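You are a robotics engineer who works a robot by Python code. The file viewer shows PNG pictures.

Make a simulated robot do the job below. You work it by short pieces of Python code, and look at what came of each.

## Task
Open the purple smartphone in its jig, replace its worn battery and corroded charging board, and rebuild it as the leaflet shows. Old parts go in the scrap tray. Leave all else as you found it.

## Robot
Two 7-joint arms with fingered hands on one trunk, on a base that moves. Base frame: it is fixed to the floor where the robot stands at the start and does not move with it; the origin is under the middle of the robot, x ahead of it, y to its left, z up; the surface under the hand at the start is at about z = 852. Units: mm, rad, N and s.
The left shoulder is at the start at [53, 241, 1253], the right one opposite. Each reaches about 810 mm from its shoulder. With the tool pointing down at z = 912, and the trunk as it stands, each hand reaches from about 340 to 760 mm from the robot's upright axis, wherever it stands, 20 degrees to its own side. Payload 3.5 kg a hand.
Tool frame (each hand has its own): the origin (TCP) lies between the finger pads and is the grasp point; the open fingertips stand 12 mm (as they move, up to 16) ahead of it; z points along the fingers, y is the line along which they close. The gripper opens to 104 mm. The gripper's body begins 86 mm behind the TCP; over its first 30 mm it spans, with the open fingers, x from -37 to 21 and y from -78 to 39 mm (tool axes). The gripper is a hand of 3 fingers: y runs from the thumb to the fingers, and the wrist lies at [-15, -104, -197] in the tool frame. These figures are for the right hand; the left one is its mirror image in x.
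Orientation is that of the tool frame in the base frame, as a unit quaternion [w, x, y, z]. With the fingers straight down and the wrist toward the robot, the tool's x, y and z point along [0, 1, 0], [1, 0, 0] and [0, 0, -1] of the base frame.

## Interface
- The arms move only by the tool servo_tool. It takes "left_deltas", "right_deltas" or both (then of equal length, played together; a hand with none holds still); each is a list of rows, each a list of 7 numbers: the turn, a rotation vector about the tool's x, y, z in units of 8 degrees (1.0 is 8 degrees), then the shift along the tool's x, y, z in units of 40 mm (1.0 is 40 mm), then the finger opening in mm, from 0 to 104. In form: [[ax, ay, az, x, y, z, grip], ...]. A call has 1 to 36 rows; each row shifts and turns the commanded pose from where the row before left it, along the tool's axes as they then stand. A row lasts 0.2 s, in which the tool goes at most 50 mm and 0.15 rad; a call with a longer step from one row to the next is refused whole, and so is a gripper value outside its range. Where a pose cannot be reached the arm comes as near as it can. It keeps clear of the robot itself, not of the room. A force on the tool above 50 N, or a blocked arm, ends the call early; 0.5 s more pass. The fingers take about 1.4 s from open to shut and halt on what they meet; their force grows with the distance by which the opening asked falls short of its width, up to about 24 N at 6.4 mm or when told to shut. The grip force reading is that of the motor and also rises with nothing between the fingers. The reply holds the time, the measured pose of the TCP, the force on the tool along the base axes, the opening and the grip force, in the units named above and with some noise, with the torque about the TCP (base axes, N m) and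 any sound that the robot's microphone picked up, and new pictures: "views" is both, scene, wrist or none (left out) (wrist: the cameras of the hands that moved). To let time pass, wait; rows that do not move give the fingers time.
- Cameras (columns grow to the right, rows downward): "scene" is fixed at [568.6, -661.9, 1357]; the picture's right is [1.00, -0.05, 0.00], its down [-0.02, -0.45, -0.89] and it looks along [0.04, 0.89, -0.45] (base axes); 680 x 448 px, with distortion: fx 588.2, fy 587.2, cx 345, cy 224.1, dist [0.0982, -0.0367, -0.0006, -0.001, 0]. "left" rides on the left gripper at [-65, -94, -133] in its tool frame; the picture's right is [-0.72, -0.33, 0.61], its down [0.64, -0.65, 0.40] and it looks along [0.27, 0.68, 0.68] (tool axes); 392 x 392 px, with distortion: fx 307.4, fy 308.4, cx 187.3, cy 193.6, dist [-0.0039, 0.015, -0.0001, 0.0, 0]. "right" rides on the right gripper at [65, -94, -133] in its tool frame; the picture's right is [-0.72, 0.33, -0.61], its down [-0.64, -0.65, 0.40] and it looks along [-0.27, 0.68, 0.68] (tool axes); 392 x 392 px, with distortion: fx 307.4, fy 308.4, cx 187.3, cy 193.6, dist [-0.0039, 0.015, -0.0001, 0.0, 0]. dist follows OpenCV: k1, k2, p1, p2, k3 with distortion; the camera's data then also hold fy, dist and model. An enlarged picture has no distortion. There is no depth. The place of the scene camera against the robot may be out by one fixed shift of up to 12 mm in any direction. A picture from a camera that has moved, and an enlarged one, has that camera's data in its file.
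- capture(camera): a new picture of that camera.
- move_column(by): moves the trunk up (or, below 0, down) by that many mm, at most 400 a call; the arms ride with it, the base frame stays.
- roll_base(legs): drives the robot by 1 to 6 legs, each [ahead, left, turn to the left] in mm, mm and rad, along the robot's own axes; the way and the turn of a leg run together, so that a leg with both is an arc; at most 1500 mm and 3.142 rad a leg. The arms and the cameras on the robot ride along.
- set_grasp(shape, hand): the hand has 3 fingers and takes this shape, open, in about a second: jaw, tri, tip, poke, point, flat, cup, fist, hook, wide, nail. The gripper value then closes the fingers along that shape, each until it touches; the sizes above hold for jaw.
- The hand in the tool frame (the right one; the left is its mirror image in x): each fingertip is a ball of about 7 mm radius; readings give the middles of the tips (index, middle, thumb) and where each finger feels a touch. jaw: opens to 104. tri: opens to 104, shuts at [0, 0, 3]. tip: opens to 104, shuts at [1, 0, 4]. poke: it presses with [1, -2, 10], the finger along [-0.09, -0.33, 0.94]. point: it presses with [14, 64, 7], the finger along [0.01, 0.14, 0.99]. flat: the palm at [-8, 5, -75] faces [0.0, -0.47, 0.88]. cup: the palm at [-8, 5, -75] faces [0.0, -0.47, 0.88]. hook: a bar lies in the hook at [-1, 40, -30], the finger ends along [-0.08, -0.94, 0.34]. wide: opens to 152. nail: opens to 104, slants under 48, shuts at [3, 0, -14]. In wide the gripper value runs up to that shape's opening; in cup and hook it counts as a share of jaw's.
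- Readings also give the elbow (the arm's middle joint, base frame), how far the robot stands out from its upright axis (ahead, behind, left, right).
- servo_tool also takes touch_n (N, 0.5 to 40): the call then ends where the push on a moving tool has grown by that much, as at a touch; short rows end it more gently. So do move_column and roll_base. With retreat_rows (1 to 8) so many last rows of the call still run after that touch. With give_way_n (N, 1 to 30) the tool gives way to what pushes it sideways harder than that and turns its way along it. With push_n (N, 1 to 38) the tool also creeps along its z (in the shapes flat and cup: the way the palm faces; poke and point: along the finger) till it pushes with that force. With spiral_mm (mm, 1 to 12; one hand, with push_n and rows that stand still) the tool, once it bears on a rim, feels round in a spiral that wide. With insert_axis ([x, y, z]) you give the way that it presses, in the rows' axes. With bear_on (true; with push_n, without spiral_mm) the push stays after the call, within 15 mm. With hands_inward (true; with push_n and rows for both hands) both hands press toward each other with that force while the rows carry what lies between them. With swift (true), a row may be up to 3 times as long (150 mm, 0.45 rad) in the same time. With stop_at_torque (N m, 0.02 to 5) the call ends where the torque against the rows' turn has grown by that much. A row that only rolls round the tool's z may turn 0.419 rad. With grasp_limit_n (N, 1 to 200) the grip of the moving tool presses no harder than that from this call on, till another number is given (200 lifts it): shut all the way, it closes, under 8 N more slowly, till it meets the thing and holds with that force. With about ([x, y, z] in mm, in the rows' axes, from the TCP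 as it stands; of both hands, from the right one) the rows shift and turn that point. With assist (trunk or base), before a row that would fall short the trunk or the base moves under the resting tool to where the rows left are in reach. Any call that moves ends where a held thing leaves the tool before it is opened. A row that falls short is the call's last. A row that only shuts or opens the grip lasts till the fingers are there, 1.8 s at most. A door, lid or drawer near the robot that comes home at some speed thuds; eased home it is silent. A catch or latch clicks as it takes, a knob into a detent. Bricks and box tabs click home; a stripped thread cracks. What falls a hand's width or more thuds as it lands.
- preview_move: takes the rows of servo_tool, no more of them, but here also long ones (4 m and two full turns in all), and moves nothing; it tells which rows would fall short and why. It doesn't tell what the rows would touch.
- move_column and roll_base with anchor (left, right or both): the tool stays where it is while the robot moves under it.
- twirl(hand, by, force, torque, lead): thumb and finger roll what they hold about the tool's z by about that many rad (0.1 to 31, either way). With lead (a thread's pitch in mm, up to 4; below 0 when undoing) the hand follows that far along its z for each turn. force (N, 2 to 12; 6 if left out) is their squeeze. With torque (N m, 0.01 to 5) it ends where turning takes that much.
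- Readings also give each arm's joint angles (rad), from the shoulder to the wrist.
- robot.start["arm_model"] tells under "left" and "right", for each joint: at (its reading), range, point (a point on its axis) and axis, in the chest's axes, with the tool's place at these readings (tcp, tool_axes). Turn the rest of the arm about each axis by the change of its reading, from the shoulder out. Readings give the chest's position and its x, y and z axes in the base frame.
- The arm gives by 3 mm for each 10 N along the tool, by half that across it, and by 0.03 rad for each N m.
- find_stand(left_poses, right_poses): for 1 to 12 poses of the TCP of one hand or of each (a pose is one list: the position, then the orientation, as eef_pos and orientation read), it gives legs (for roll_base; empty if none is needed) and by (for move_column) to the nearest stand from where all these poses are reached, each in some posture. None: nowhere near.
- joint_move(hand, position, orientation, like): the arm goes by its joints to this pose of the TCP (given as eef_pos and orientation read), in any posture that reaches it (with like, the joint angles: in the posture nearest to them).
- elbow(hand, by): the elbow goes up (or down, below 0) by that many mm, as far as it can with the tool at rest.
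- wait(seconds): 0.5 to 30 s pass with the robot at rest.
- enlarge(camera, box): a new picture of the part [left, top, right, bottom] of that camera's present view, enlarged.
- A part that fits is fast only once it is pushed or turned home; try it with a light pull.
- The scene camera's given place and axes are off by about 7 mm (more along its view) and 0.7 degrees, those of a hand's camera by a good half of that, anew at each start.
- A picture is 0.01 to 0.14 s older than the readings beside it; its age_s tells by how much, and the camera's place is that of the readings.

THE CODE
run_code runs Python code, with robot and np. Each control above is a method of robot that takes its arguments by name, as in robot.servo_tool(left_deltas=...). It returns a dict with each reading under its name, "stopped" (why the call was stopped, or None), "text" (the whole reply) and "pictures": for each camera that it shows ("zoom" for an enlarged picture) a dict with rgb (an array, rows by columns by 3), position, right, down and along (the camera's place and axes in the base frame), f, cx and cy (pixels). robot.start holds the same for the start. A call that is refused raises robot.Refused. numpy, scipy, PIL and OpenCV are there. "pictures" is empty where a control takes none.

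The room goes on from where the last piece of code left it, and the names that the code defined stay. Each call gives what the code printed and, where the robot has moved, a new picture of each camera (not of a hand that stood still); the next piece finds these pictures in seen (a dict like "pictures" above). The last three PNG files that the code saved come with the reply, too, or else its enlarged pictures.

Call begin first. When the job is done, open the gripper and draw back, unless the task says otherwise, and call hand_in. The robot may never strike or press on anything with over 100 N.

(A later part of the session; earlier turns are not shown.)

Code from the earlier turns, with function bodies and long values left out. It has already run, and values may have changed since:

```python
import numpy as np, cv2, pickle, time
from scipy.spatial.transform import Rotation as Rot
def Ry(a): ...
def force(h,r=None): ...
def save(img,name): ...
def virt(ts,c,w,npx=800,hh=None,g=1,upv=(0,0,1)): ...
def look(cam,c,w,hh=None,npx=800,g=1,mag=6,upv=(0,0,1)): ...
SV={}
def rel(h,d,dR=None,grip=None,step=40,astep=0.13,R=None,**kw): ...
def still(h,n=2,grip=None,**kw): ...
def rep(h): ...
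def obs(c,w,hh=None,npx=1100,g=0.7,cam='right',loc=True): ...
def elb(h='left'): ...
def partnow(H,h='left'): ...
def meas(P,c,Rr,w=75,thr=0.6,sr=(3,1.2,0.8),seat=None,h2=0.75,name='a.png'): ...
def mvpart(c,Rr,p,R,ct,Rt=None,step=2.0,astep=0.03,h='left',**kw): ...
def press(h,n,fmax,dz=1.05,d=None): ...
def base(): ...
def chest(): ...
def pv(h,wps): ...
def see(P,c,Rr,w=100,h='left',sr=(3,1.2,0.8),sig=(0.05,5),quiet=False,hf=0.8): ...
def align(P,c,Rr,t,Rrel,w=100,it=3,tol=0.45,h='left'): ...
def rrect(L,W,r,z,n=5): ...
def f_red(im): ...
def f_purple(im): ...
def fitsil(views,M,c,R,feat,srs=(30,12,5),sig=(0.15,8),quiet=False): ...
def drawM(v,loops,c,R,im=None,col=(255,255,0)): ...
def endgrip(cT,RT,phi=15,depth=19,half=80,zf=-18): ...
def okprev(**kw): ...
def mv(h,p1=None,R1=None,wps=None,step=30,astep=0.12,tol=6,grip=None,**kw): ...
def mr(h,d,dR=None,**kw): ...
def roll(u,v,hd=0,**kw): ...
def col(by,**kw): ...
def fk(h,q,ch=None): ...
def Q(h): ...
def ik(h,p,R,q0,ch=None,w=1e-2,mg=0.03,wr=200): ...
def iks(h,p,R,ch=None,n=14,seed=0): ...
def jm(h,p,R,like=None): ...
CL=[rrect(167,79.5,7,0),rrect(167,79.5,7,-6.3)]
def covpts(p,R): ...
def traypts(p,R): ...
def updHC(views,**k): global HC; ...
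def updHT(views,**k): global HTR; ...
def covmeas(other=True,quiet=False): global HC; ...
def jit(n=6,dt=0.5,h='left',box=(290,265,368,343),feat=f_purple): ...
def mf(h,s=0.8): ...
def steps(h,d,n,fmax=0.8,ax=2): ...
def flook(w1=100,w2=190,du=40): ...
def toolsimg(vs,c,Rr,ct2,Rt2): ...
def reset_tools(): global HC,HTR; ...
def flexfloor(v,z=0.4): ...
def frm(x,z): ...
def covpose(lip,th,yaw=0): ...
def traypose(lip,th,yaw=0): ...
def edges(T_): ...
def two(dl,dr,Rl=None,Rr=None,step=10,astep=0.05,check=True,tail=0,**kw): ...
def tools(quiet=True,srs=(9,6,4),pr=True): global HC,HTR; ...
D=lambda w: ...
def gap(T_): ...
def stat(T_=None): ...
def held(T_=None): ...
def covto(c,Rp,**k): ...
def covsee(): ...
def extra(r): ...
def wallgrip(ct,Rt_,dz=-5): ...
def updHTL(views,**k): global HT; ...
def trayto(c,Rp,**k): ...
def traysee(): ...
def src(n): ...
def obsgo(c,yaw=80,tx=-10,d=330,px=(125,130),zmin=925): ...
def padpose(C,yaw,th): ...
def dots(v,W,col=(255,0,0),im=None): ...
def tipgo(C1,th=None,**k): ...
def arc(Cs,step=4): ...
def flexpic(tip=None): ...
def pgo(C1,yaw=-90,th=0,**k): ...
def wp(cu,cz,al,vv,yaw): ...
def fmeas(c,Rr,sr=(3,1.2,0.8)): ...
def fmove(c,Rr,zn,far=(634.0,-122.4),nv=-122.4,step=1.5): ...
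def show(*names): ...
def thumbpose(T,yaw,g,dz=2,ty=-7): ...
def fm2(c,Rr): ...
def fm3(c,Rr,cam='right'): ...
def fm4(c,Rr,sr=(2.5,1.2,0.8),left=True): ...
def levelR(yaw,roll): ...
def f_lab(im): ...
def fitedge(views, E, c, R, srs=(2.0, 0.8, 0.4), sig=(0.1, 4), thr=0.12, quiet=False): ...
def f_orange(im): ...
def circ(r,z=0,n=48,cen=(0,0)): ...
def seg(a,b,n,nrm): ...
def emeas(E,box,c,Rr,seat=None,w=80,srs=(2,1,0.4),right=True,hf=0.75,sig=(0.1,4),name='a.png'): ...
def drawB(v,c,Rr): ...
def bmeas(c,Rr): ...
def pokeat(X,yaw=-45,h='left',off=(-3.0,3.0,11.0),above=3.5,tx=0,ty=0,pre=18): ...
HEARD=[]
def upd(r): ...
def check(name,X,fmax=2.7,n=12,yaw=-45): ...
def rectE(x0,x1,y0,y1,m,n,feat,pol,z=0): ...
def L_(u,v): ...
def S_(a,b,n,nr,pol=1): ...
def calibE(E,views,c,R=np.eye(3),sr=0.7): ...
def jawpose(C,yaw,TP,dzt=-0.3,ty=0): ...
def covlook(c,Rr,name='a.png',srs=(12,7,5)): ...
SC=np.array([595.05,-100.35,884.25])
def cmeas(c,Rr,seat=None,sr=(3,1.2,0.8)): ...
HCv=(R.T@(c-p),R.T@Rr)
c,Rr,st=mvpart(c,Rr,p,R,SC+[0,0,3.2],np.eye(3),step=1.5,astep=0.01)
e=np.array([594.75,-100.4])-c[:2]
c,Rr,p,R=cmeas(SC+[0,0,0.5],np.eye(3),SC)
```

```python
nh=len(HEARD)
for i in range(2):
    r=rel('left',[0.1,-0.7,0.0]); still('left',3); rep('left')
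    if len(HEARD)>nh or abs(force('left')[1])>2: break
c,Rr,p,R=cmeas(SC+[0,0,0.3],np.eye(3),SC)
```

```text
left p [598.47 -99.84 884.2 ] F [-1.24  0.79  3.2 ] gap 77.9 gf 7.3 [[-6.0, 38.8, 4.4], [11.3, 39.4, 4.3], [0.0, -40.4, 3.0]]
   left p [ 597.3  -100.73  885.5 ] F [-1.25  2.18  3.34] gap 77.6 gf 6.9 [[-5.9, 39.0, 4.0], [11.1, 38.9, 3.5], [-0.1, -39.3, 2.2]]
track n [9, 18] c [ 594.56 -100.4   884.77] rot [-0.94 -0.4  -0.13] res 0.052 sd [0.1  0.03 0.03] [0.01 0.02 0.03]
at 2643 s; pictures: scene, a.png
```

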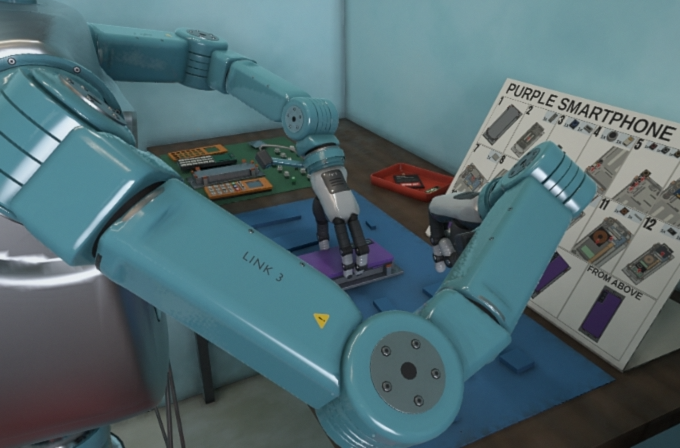

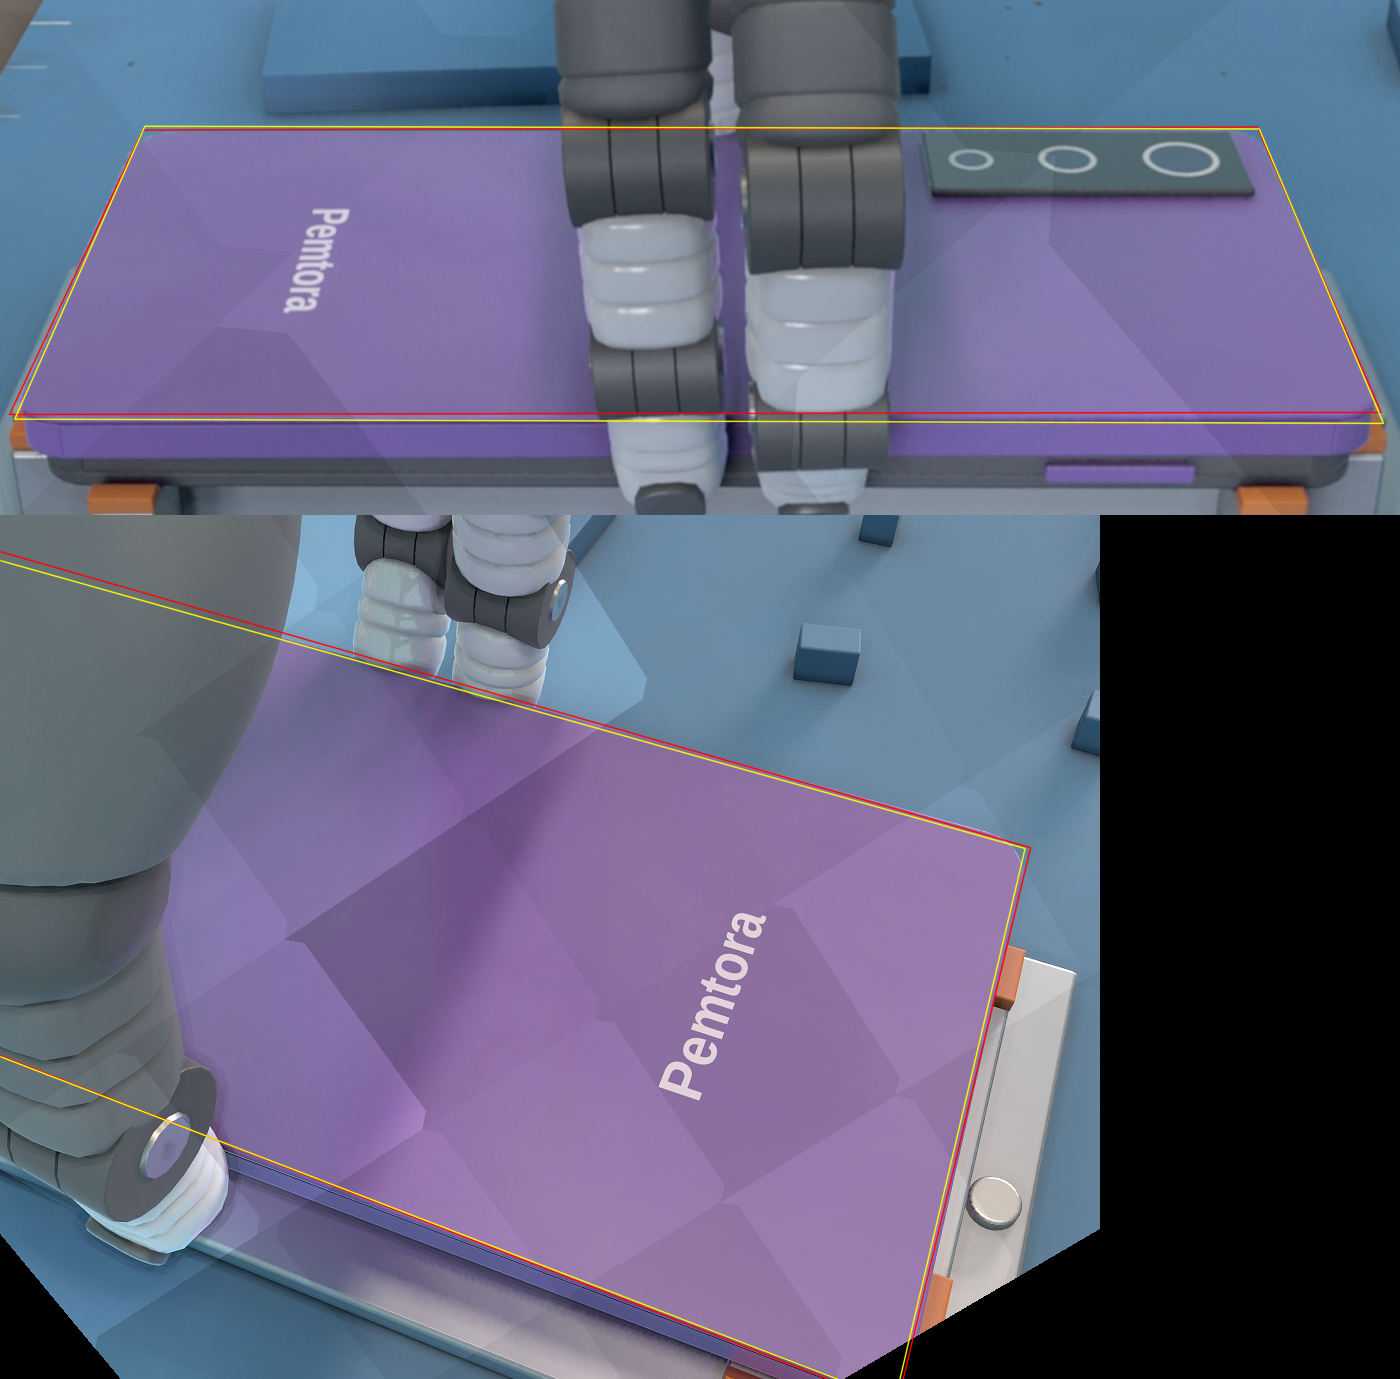

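```python
a=obs([668,-139,880],36,20,npx=700); b=obs([521,-139,880],36,20,npx=700)
sa=look('scene',[668,-139,880],36,20,700,0.7); sb=look('scene',[521,-139,880],36,20,700,0.7)
ra=virt(SV['R1']['ts'],[668,-139,880],36,700,20,0.7); rb=virt(SV['R1']['ts'],[521,-139,880],36,700,20,0.7)
D=lambda v:drawM(v,CL,np.array([594.8,-100.5,884.3]),np.eye(3))
save(np.vstack([np.hstack([D(b),D(a)]),np.hstack([b['rgb'],a['rgb']]),np.hstack([D(rb),D(ra)])]),'a.png')
```

```text
at 2643 s; pictures: a.png
```

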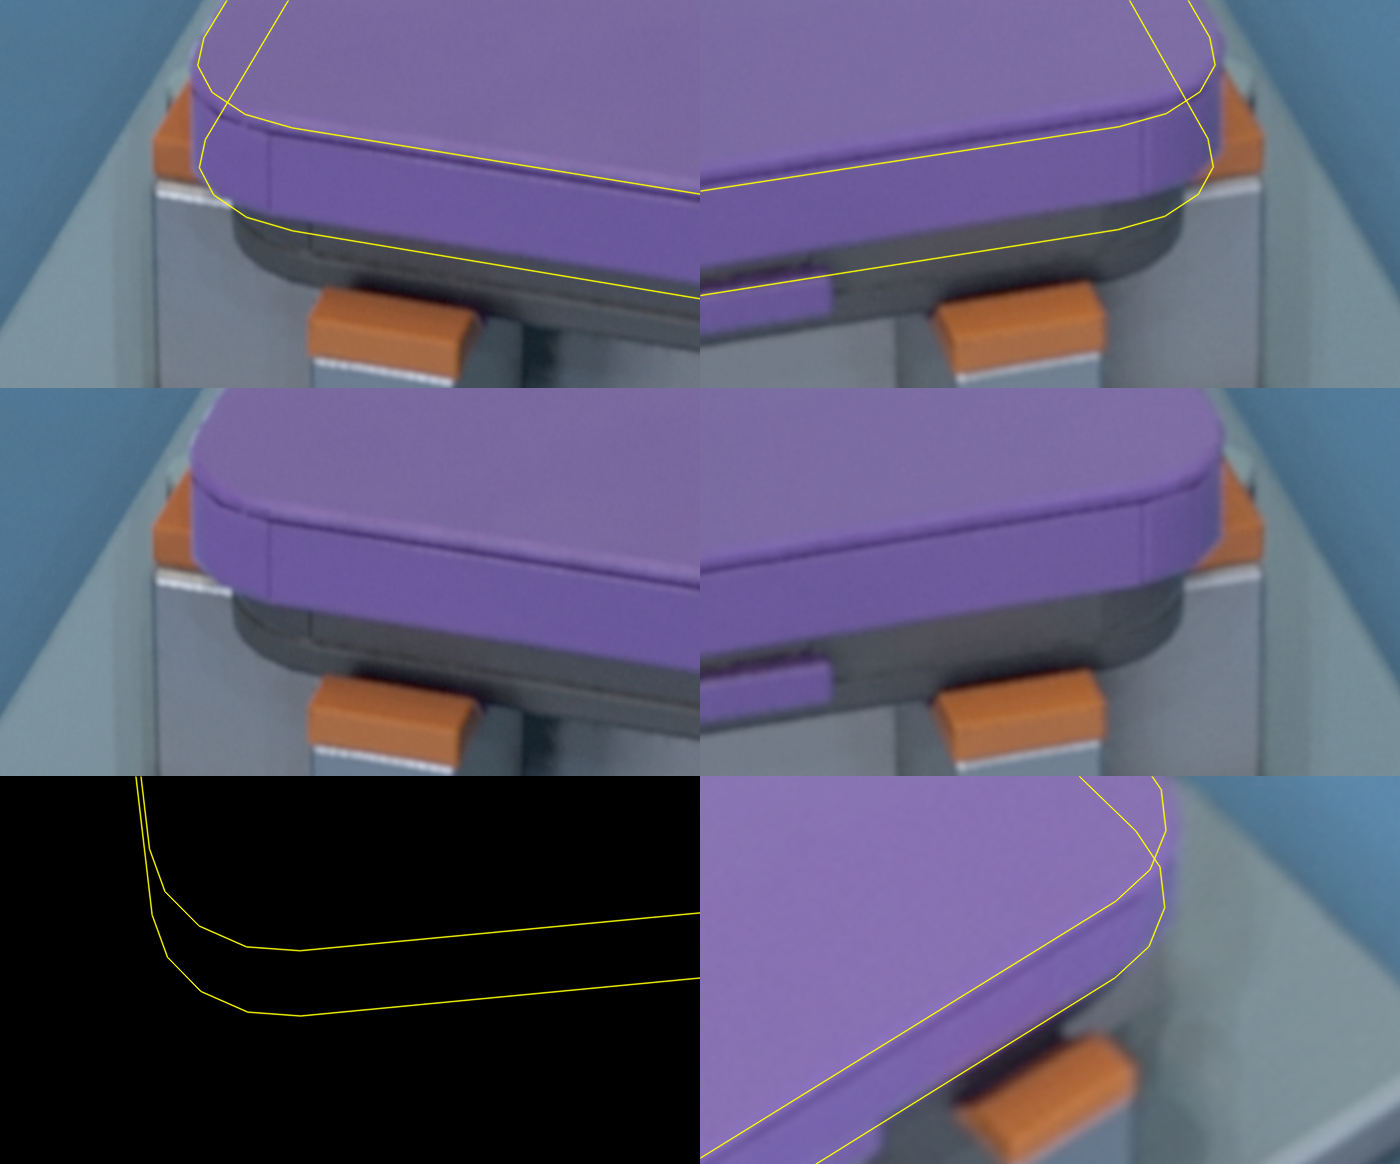

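```python
nh=len(HEARD)
for i in range(3):
    rel('left',[-0.15,0,0.7]); still('left',3); rep('left')
    if force('left')[2]<1.0: break
c,Rr,p,R=cmeas(c,Rr,SC)
if abs(force('left')[1])<1.2:
    rel('left',[0,-0.7,0]); still('left',3); rep('left'); c,Rr,p,R=cmeas(c,Rr,SC)
```

```text
left p [ 597.3  -100.73  885.5 ] F [-1.32  2.15  3.49] gap 77.6 gf 6.7 [[-6.3, 39.0, 3.9], [11.5, 39.4, 4.3], [-0.1, -39.2, 3.4]]
   left p [ 596.86 -100.97  885.9 ] F [0.15 1.68 1.35] gap 78.1 gf 7.3 [[-6.3, 38.7, 4.1], [10.6, 39.0, 3.7], [-0.4, -41.1, 3.4]]
   left p [ 596.76 -101.69  885.8 ] F [-0.16  0.88  0.54] gap 78.3 gf 6.7 [[-5.6, 39.4, 4.5], [10.9, 39.5, 4.2], [-0.9, -40.2, 2.6]]
track n [9, 18] c [ 594.38 -100.66  884.87] rot [-0.68 -0.52 -0.19] res 0.049 sd [0.1  0.03 0.02] [0.01 0.02 0.02]
   left p [ 596.72 -102.01  885.8 ] F [-0.38  1.49  0.41] gap 76.3 gf 6.9 [[-6.3, 38.7, 3.5], [11.6, 39.2, 4.8], [0.4, -40.7, 2.9]]
track n [9, 18] c [ 594.42 -100.68  884.89] rot [-0.55 -0.57 -0.26] res 0.045 sd [0.1  0.03 0.02] [0.01 0.02 0.03]
at 2647 s; pictures: scene, a.png
```

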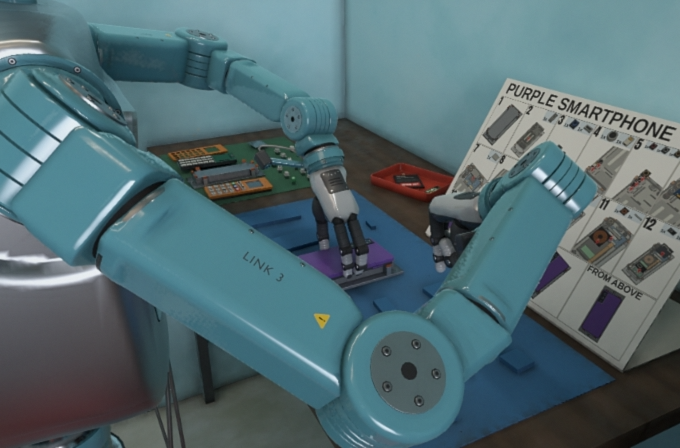

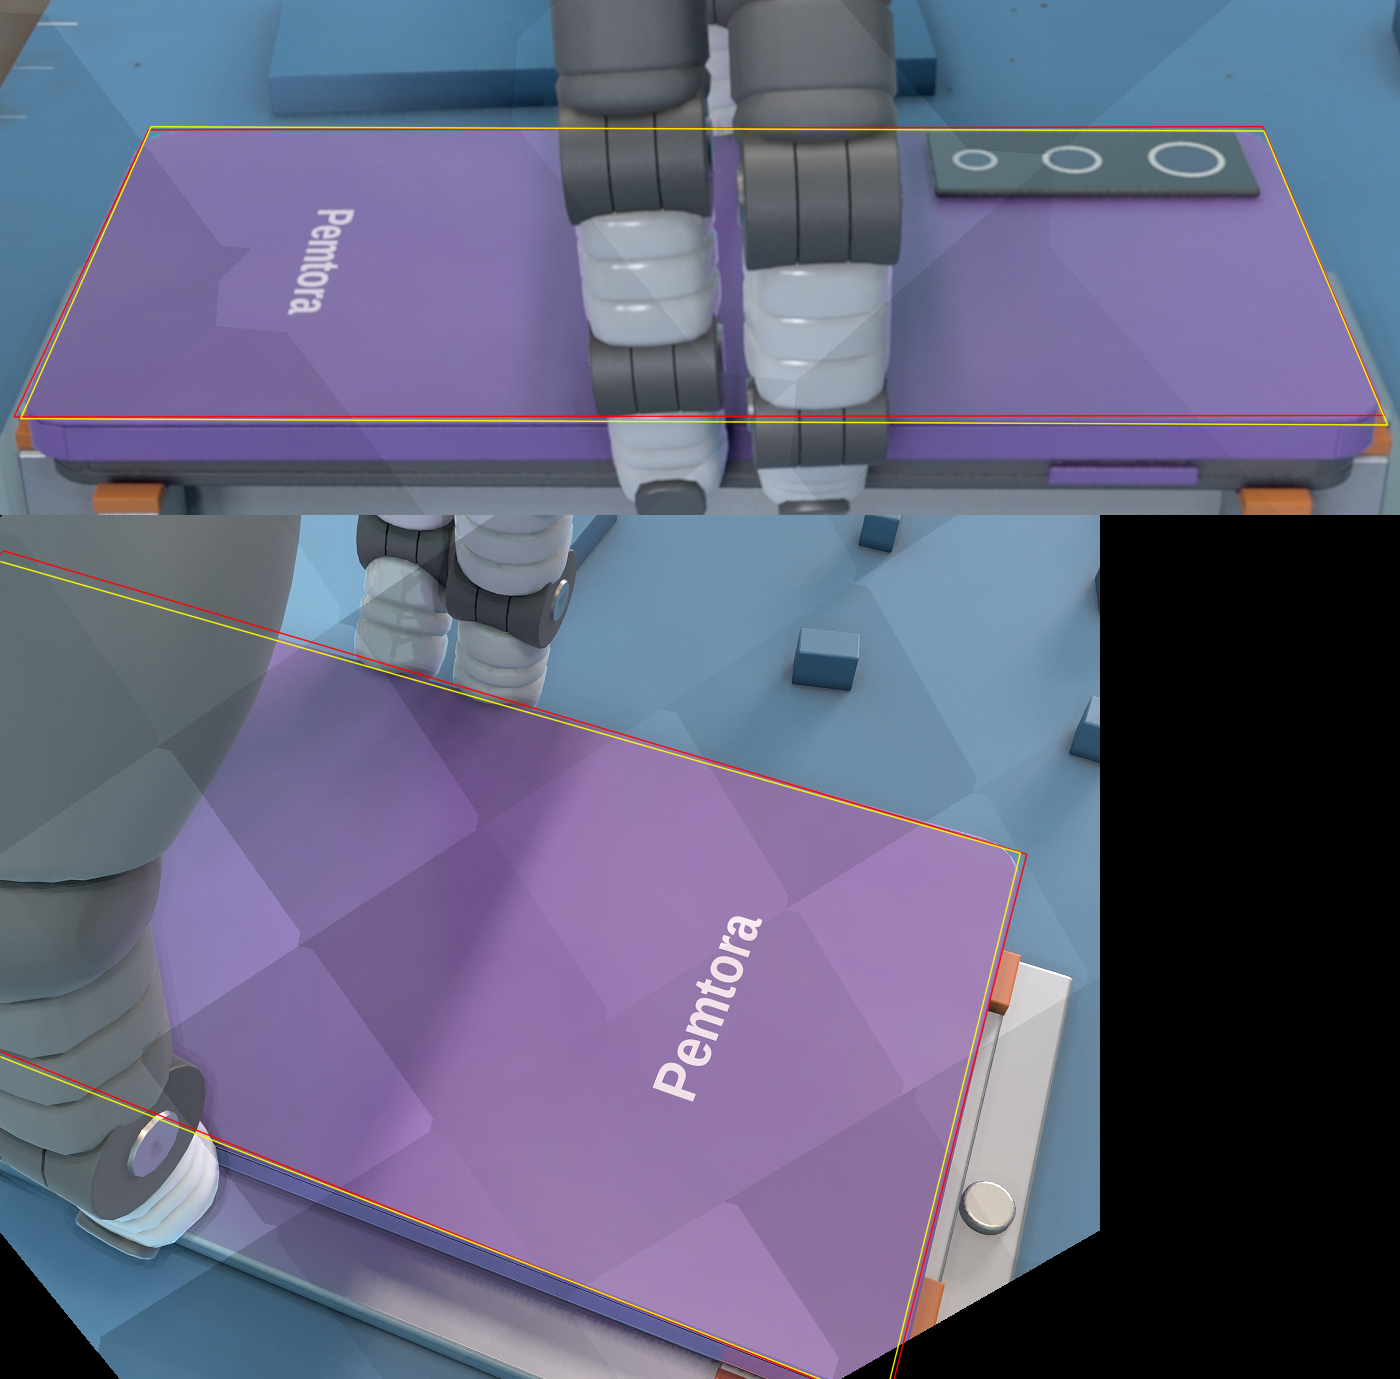

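```python
for n in ['press','cmeas','rel','fine','check','pokeat','probe','force','still','opn','mr','mv','where','covlook']:
    try:
        show(n)
    except Exception as e:
        print(n,'ERR',e)
```

```text
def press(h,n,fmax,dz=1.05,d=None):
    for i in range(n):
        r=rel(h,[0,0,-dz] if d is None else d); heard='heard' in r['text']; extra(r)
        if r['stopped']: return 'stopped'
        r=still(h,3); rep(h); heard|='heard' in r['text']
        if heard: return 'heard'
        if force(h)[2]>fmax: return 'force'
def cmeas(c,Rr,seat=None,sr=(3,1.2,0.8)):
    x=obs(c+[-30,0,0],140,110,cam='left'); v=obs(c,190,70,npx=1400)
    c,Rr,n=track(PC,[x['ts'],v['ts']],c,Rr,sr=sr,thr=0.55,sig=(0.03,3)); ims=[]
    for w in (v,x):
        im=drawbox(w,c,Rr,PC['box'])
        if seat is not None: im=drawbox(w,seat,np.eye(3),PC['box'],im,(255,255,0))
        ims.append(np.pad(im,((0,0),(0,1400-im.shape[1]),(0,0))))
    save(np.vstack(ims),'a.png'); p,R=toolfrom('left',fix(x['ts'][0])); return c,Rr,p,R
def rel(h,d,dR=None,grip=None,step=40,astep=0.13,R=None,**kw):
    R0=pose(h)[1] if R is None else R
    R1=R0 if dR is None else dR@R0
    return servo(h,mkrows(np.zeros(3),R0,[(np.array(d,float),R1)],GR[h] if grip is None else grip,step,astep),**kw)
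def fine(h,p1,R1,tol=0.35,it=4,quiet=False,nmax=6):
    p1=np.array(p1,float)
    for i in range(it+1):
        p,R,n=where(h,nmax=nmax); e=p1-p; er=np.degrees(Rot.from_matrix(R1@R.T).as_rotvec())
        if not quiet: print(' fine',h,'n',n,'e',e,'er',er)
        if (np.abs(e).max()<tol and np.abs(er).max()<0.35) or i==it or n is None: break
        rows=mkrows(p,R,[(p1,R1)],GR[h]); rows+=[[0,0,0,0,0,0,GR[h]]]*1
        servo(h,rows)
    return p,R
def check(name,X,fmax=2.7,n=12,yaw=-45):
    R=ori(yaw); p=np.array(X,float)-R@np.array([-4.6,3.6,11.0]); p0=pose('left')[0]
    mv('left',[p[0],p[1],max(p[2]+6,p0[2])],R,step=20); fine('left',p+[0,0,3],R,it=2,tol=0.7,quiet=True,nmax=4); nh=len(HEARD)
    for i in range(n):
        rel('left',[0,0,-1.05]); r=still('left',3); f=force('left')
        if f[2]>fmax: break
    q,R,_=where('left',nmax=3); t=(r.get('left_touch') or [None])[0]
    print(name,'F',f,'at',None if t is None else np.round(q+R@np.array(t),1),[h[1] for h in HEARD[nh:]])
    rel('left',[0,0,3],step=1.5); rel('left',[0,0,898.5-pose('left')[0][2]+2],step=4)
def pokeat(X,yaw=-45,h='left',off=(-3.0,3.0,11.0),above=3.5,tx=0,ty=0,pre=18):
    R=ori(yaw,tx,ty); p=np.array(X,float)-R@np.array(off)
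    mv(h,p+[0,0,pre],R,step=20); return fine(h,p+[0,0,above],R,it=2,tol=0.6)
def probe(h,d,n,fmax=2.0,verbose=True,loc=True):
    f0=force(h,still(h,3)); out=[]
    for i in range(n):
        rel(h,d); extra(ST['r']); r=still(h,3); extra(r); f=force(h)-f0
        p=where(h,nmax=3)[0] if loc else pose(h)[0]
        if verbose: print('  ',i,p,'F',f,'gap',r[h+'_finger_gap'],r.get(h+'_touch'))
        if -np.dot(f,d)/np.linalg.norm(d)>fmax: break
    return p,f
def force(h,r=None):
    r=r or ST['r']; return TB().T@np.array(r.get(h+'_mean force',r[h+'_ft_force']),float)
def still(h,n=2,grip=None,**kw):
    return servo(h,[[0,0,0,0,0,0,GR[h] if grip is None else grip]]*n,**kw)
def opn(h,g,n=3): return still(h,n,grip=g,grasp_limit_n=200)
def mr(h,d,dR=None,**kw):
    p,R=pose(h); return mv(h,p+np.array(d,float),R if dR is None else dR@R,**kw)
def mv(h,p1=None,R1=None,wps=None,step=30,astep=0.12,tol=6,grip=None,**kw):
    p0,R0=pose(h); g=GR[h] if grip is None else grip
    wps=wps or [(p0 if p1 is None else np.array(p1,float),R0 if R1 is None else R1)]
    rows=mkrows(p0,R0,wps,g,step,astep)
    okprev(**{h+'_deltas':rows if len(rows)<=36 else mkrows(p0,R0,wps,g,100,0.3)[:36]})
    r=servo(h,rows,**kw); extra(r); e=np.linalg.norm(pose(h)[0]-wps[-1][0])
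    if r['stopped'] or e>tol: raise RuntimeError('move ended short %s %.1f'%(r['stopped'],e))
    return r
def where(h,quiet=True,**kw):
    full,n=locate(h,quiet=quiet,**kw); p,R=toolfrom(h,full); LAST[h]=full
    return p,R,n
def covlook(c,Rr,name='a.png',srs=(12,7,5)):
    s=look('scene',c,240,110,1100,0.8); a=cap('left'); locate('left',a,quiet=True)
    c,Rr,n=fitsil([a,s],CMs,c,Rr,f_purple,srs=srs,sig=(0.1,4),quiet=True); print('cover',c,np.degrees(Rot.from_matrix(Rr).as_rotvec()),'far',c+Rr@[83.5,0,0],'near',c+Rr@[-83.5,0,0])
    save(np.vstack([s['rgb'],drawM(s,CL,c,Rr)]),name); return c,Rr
at 2647 s; pictures: none, as the robot has not moved
```

```python
c,Rr,p,R=cmeas(c,Rr,SC); print(c,np.degrees(Rot.from_matrix(Rr).as_rotvec()),p); r=still('left',3); print(force('left'), r.get('left_touch'), r['left_finger_gap'])
```

```text
track n [9, 18] c [ 594.42 -100.71  884.9 ] rot [-0.48 -0.56 -0.29] res 0.047 sd [0.1  0.03 0.02] [0.01 0.02 0.02]
[ 594.42 -100.71  884.9 ] [-0.48 -0.56 -0.29] [ 595.54 -101.78  885.8 ]
[-0.81  0.94 -0.49] [[-7.2, 38.8, 4.5], [10.9, 38.6, 4.2], [-0.4, -40.2, 3.4]] 76.2
at 2648 s; pictures: scene, a.png
```

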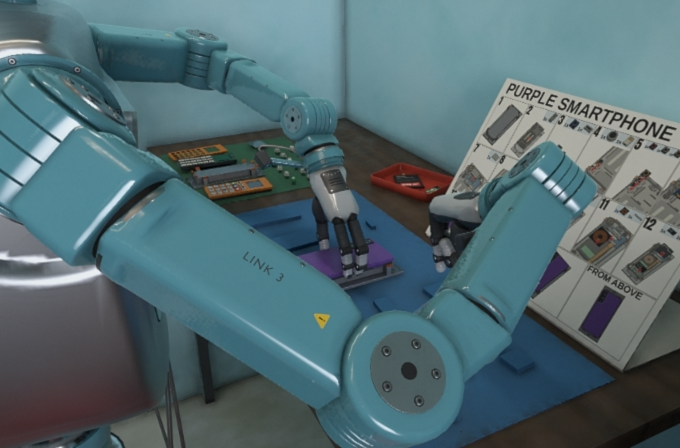

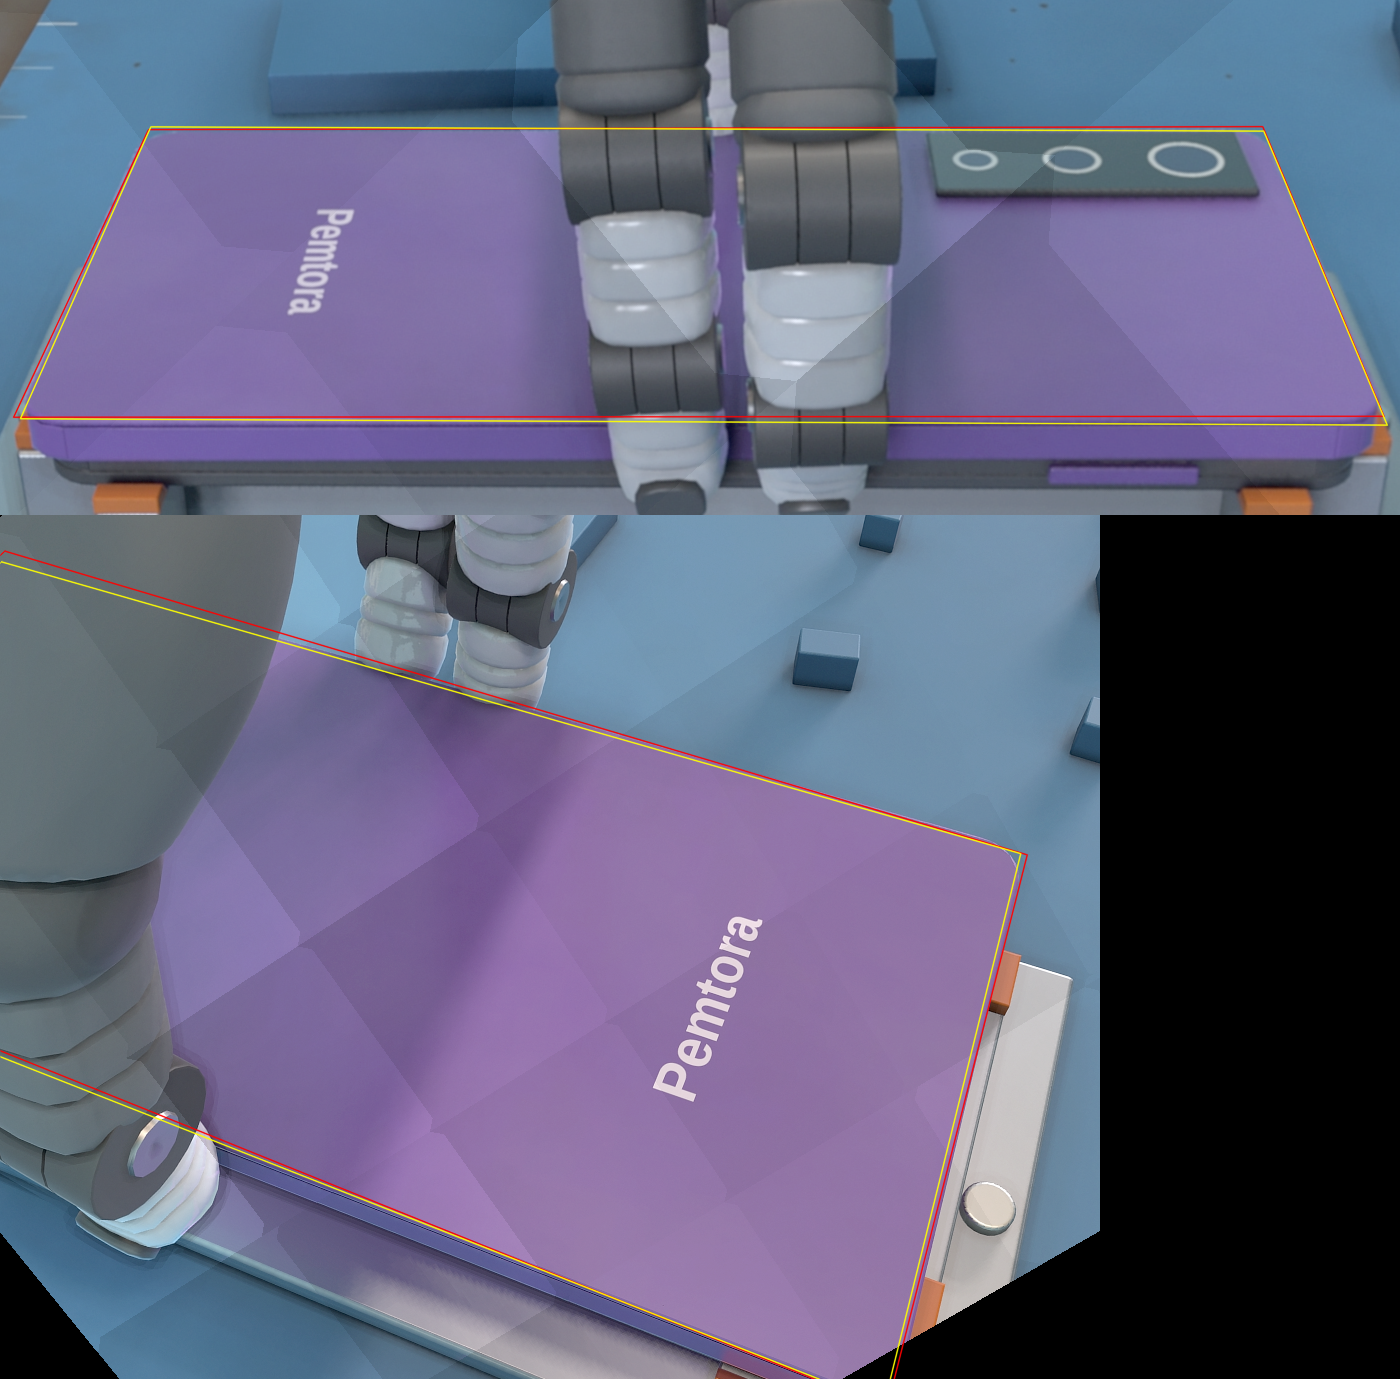

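```python
rel('left',[1.05,0.3,0]); r=still('left',3); print(force('left'))
c,Rr,p,R=cmeas(c,Rr,SC); print(c,np.degrees(Rot.from_matrix(Rr).as_rotvec()),p)
```

```text
[-2.2   1.33 -0.24]
track n [9, 18] c [ 594.47 -100.65  884.86] rot [-0.54 -0.51 -0.25] res 0.044 sd [0.1  0.03 0.02] [0.01 0.02 0.03]
[ 594.47 -100.65  884.86] [-0.54 -0.51 -0.25] [ 596.3  -101.92  885.88]
at 2649 s; pictures: scene, a.png
```

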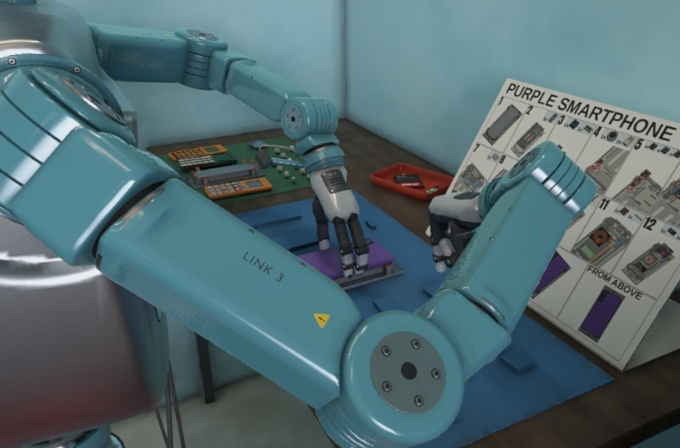

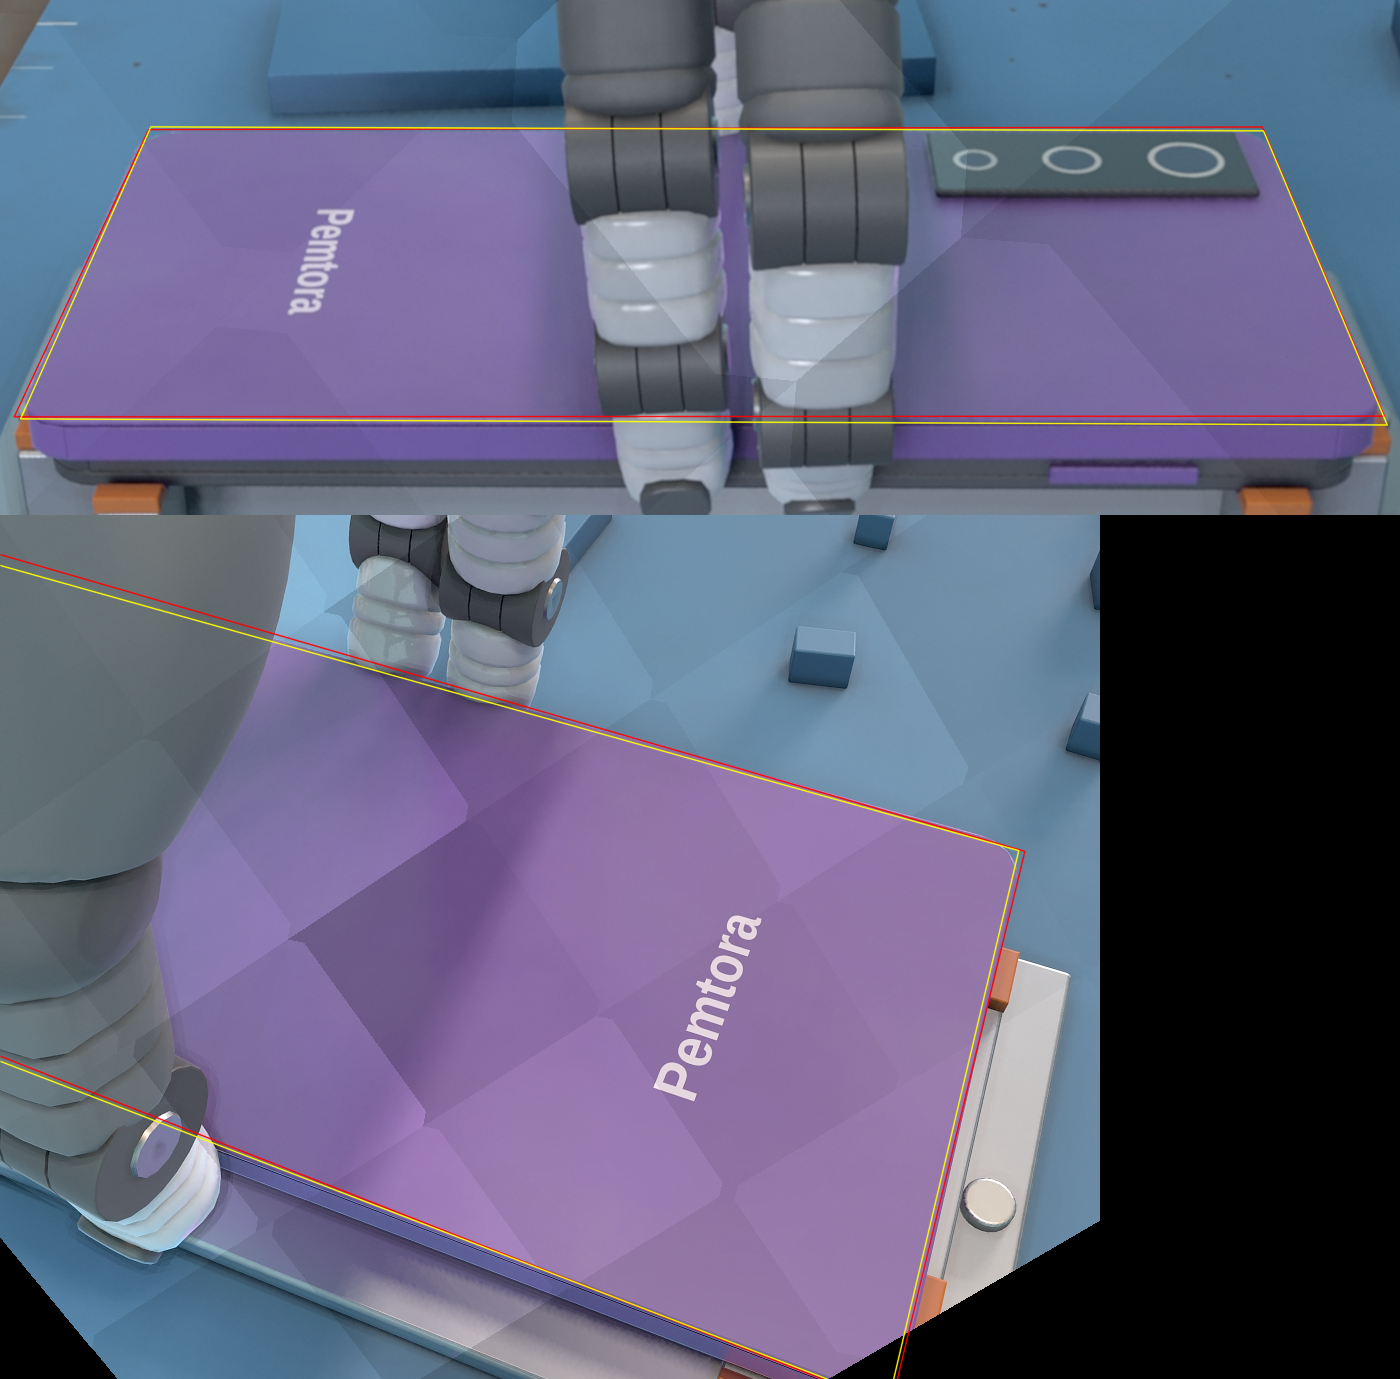

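```python
rel('left',[-1.2,0.4,0]); r=still('left',3); print(force('left'))
print(press('left',5,5.0))
c,Rr,p,R=cmeas(c,Rr,SC); print(c,np.degrees(Rot.from_matrix(Rr).as_rotvec()),p)
```

```text
[-0.77  0.61 -0.04]
   left p [597.32 -99.97 884.5 ] F [-0.41  0.56  1.2 ] gap 75.6 gf 7.6 [[-5.9, 38.9, 4.5], [10.6, 39.1, 4.2], [-0.2, -41.2, 3.3]]
   left p [597.22 -99.93 884.2 ] F [-0.48  0.25  2.39] gap 75.4 gf 7.1 [[-5.9, 39.4, 3.8], [11.4, 39.4, 3.8], [-0.1, -40.7, 3.1]]
  !! 2652.7 heard: snap
  >> heard: snap
   left p [ 597.4 -101.   884.4] F [-0.17  0.52  3.8 ] gap 76.2 gf 6.9 [[-5.9, 39.2, 3.9], [11.2, 39.4, 4.0], [-0.2, -41.7, 3.2]]
heard
track n [9, 18] c [ 594.51 -100.64  884.76] rot [-0.38 -0.54 -0.26] res 0.044 sd [0.1  0.03 0.02] [0.01 0.02 0.03]
[ 594.51 -100.64  884.76] [-0.38 -0.54 -0.26] [ 595.58 -101.66  884.73]
at 2653 s; pictures: scene, a.png
```

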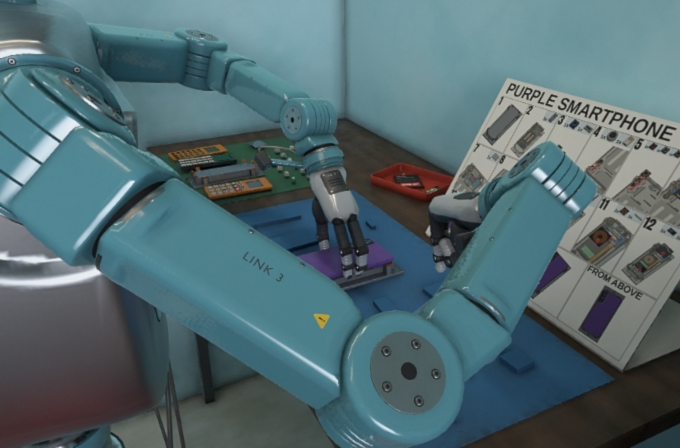

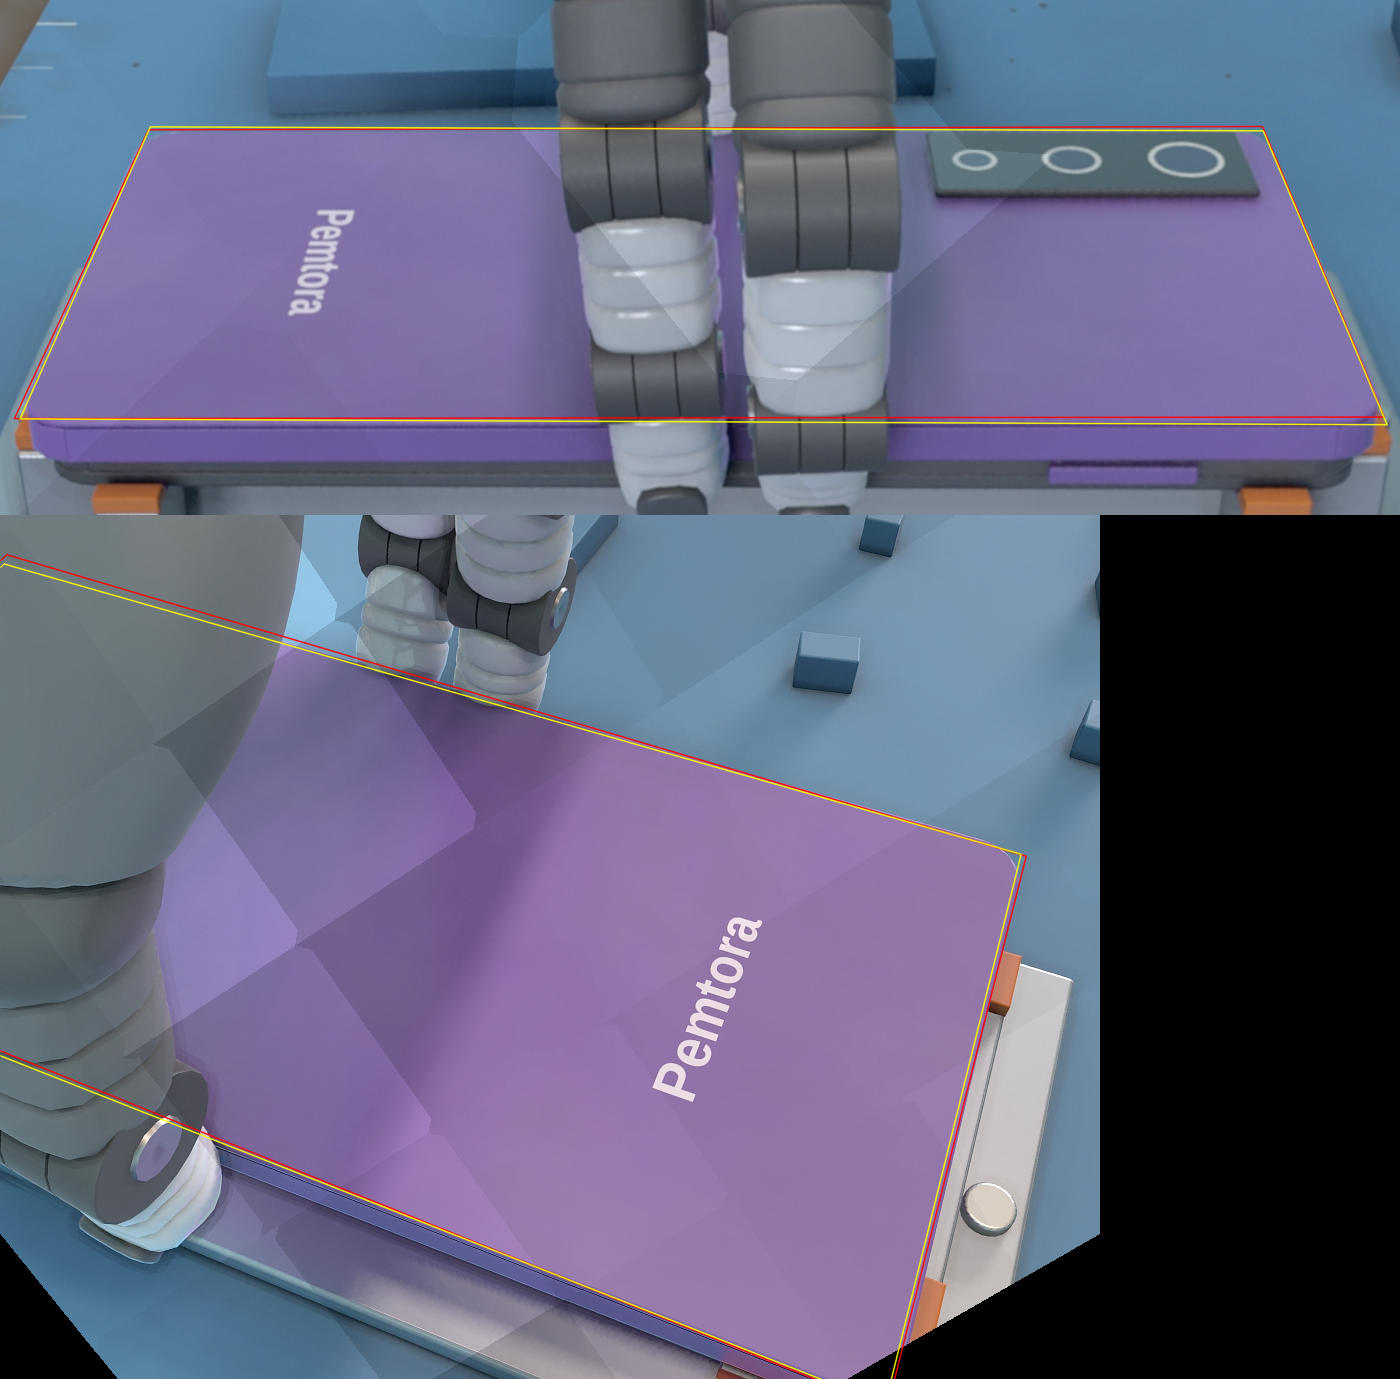

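```python
for i in range(6):
    rel('left',[0,0,1.05]); r=still('left',3); f=force('left'); print(i,f)
    if f[2]<-1.3: break
c,Rr,p,R=cmeas(c,Rr,SC); print(c,np.degrees(Rot.from_matrix(Rr).as_rotvec()),p); print(HEARD[-3:])
```

```text
0 [-0.2   0.21  3.18]
1 [0.19 0.12 0.8 ]
2 [ 0.29  0.02 -1.13]
3 [ 0.2   0.18 -2.19]
track n [9, 18] c [ 594.5  -100.63  884.78] rot [-0.44 -0.56 -0.24] res 0.041 sd [0.1  0.03 0.02] [0.01 0.02 0.03]
[ 594.5  -100.63  884.78] [-0.44 -0.56 -0.24] [ 595.62 -101.55  886.55]
[(2471.5, 'heard: snap'), (2519.7, 'heard: snap'), (2652.7, 'heard: snap')]
at 2658 s; pictures: scene, a.png
```

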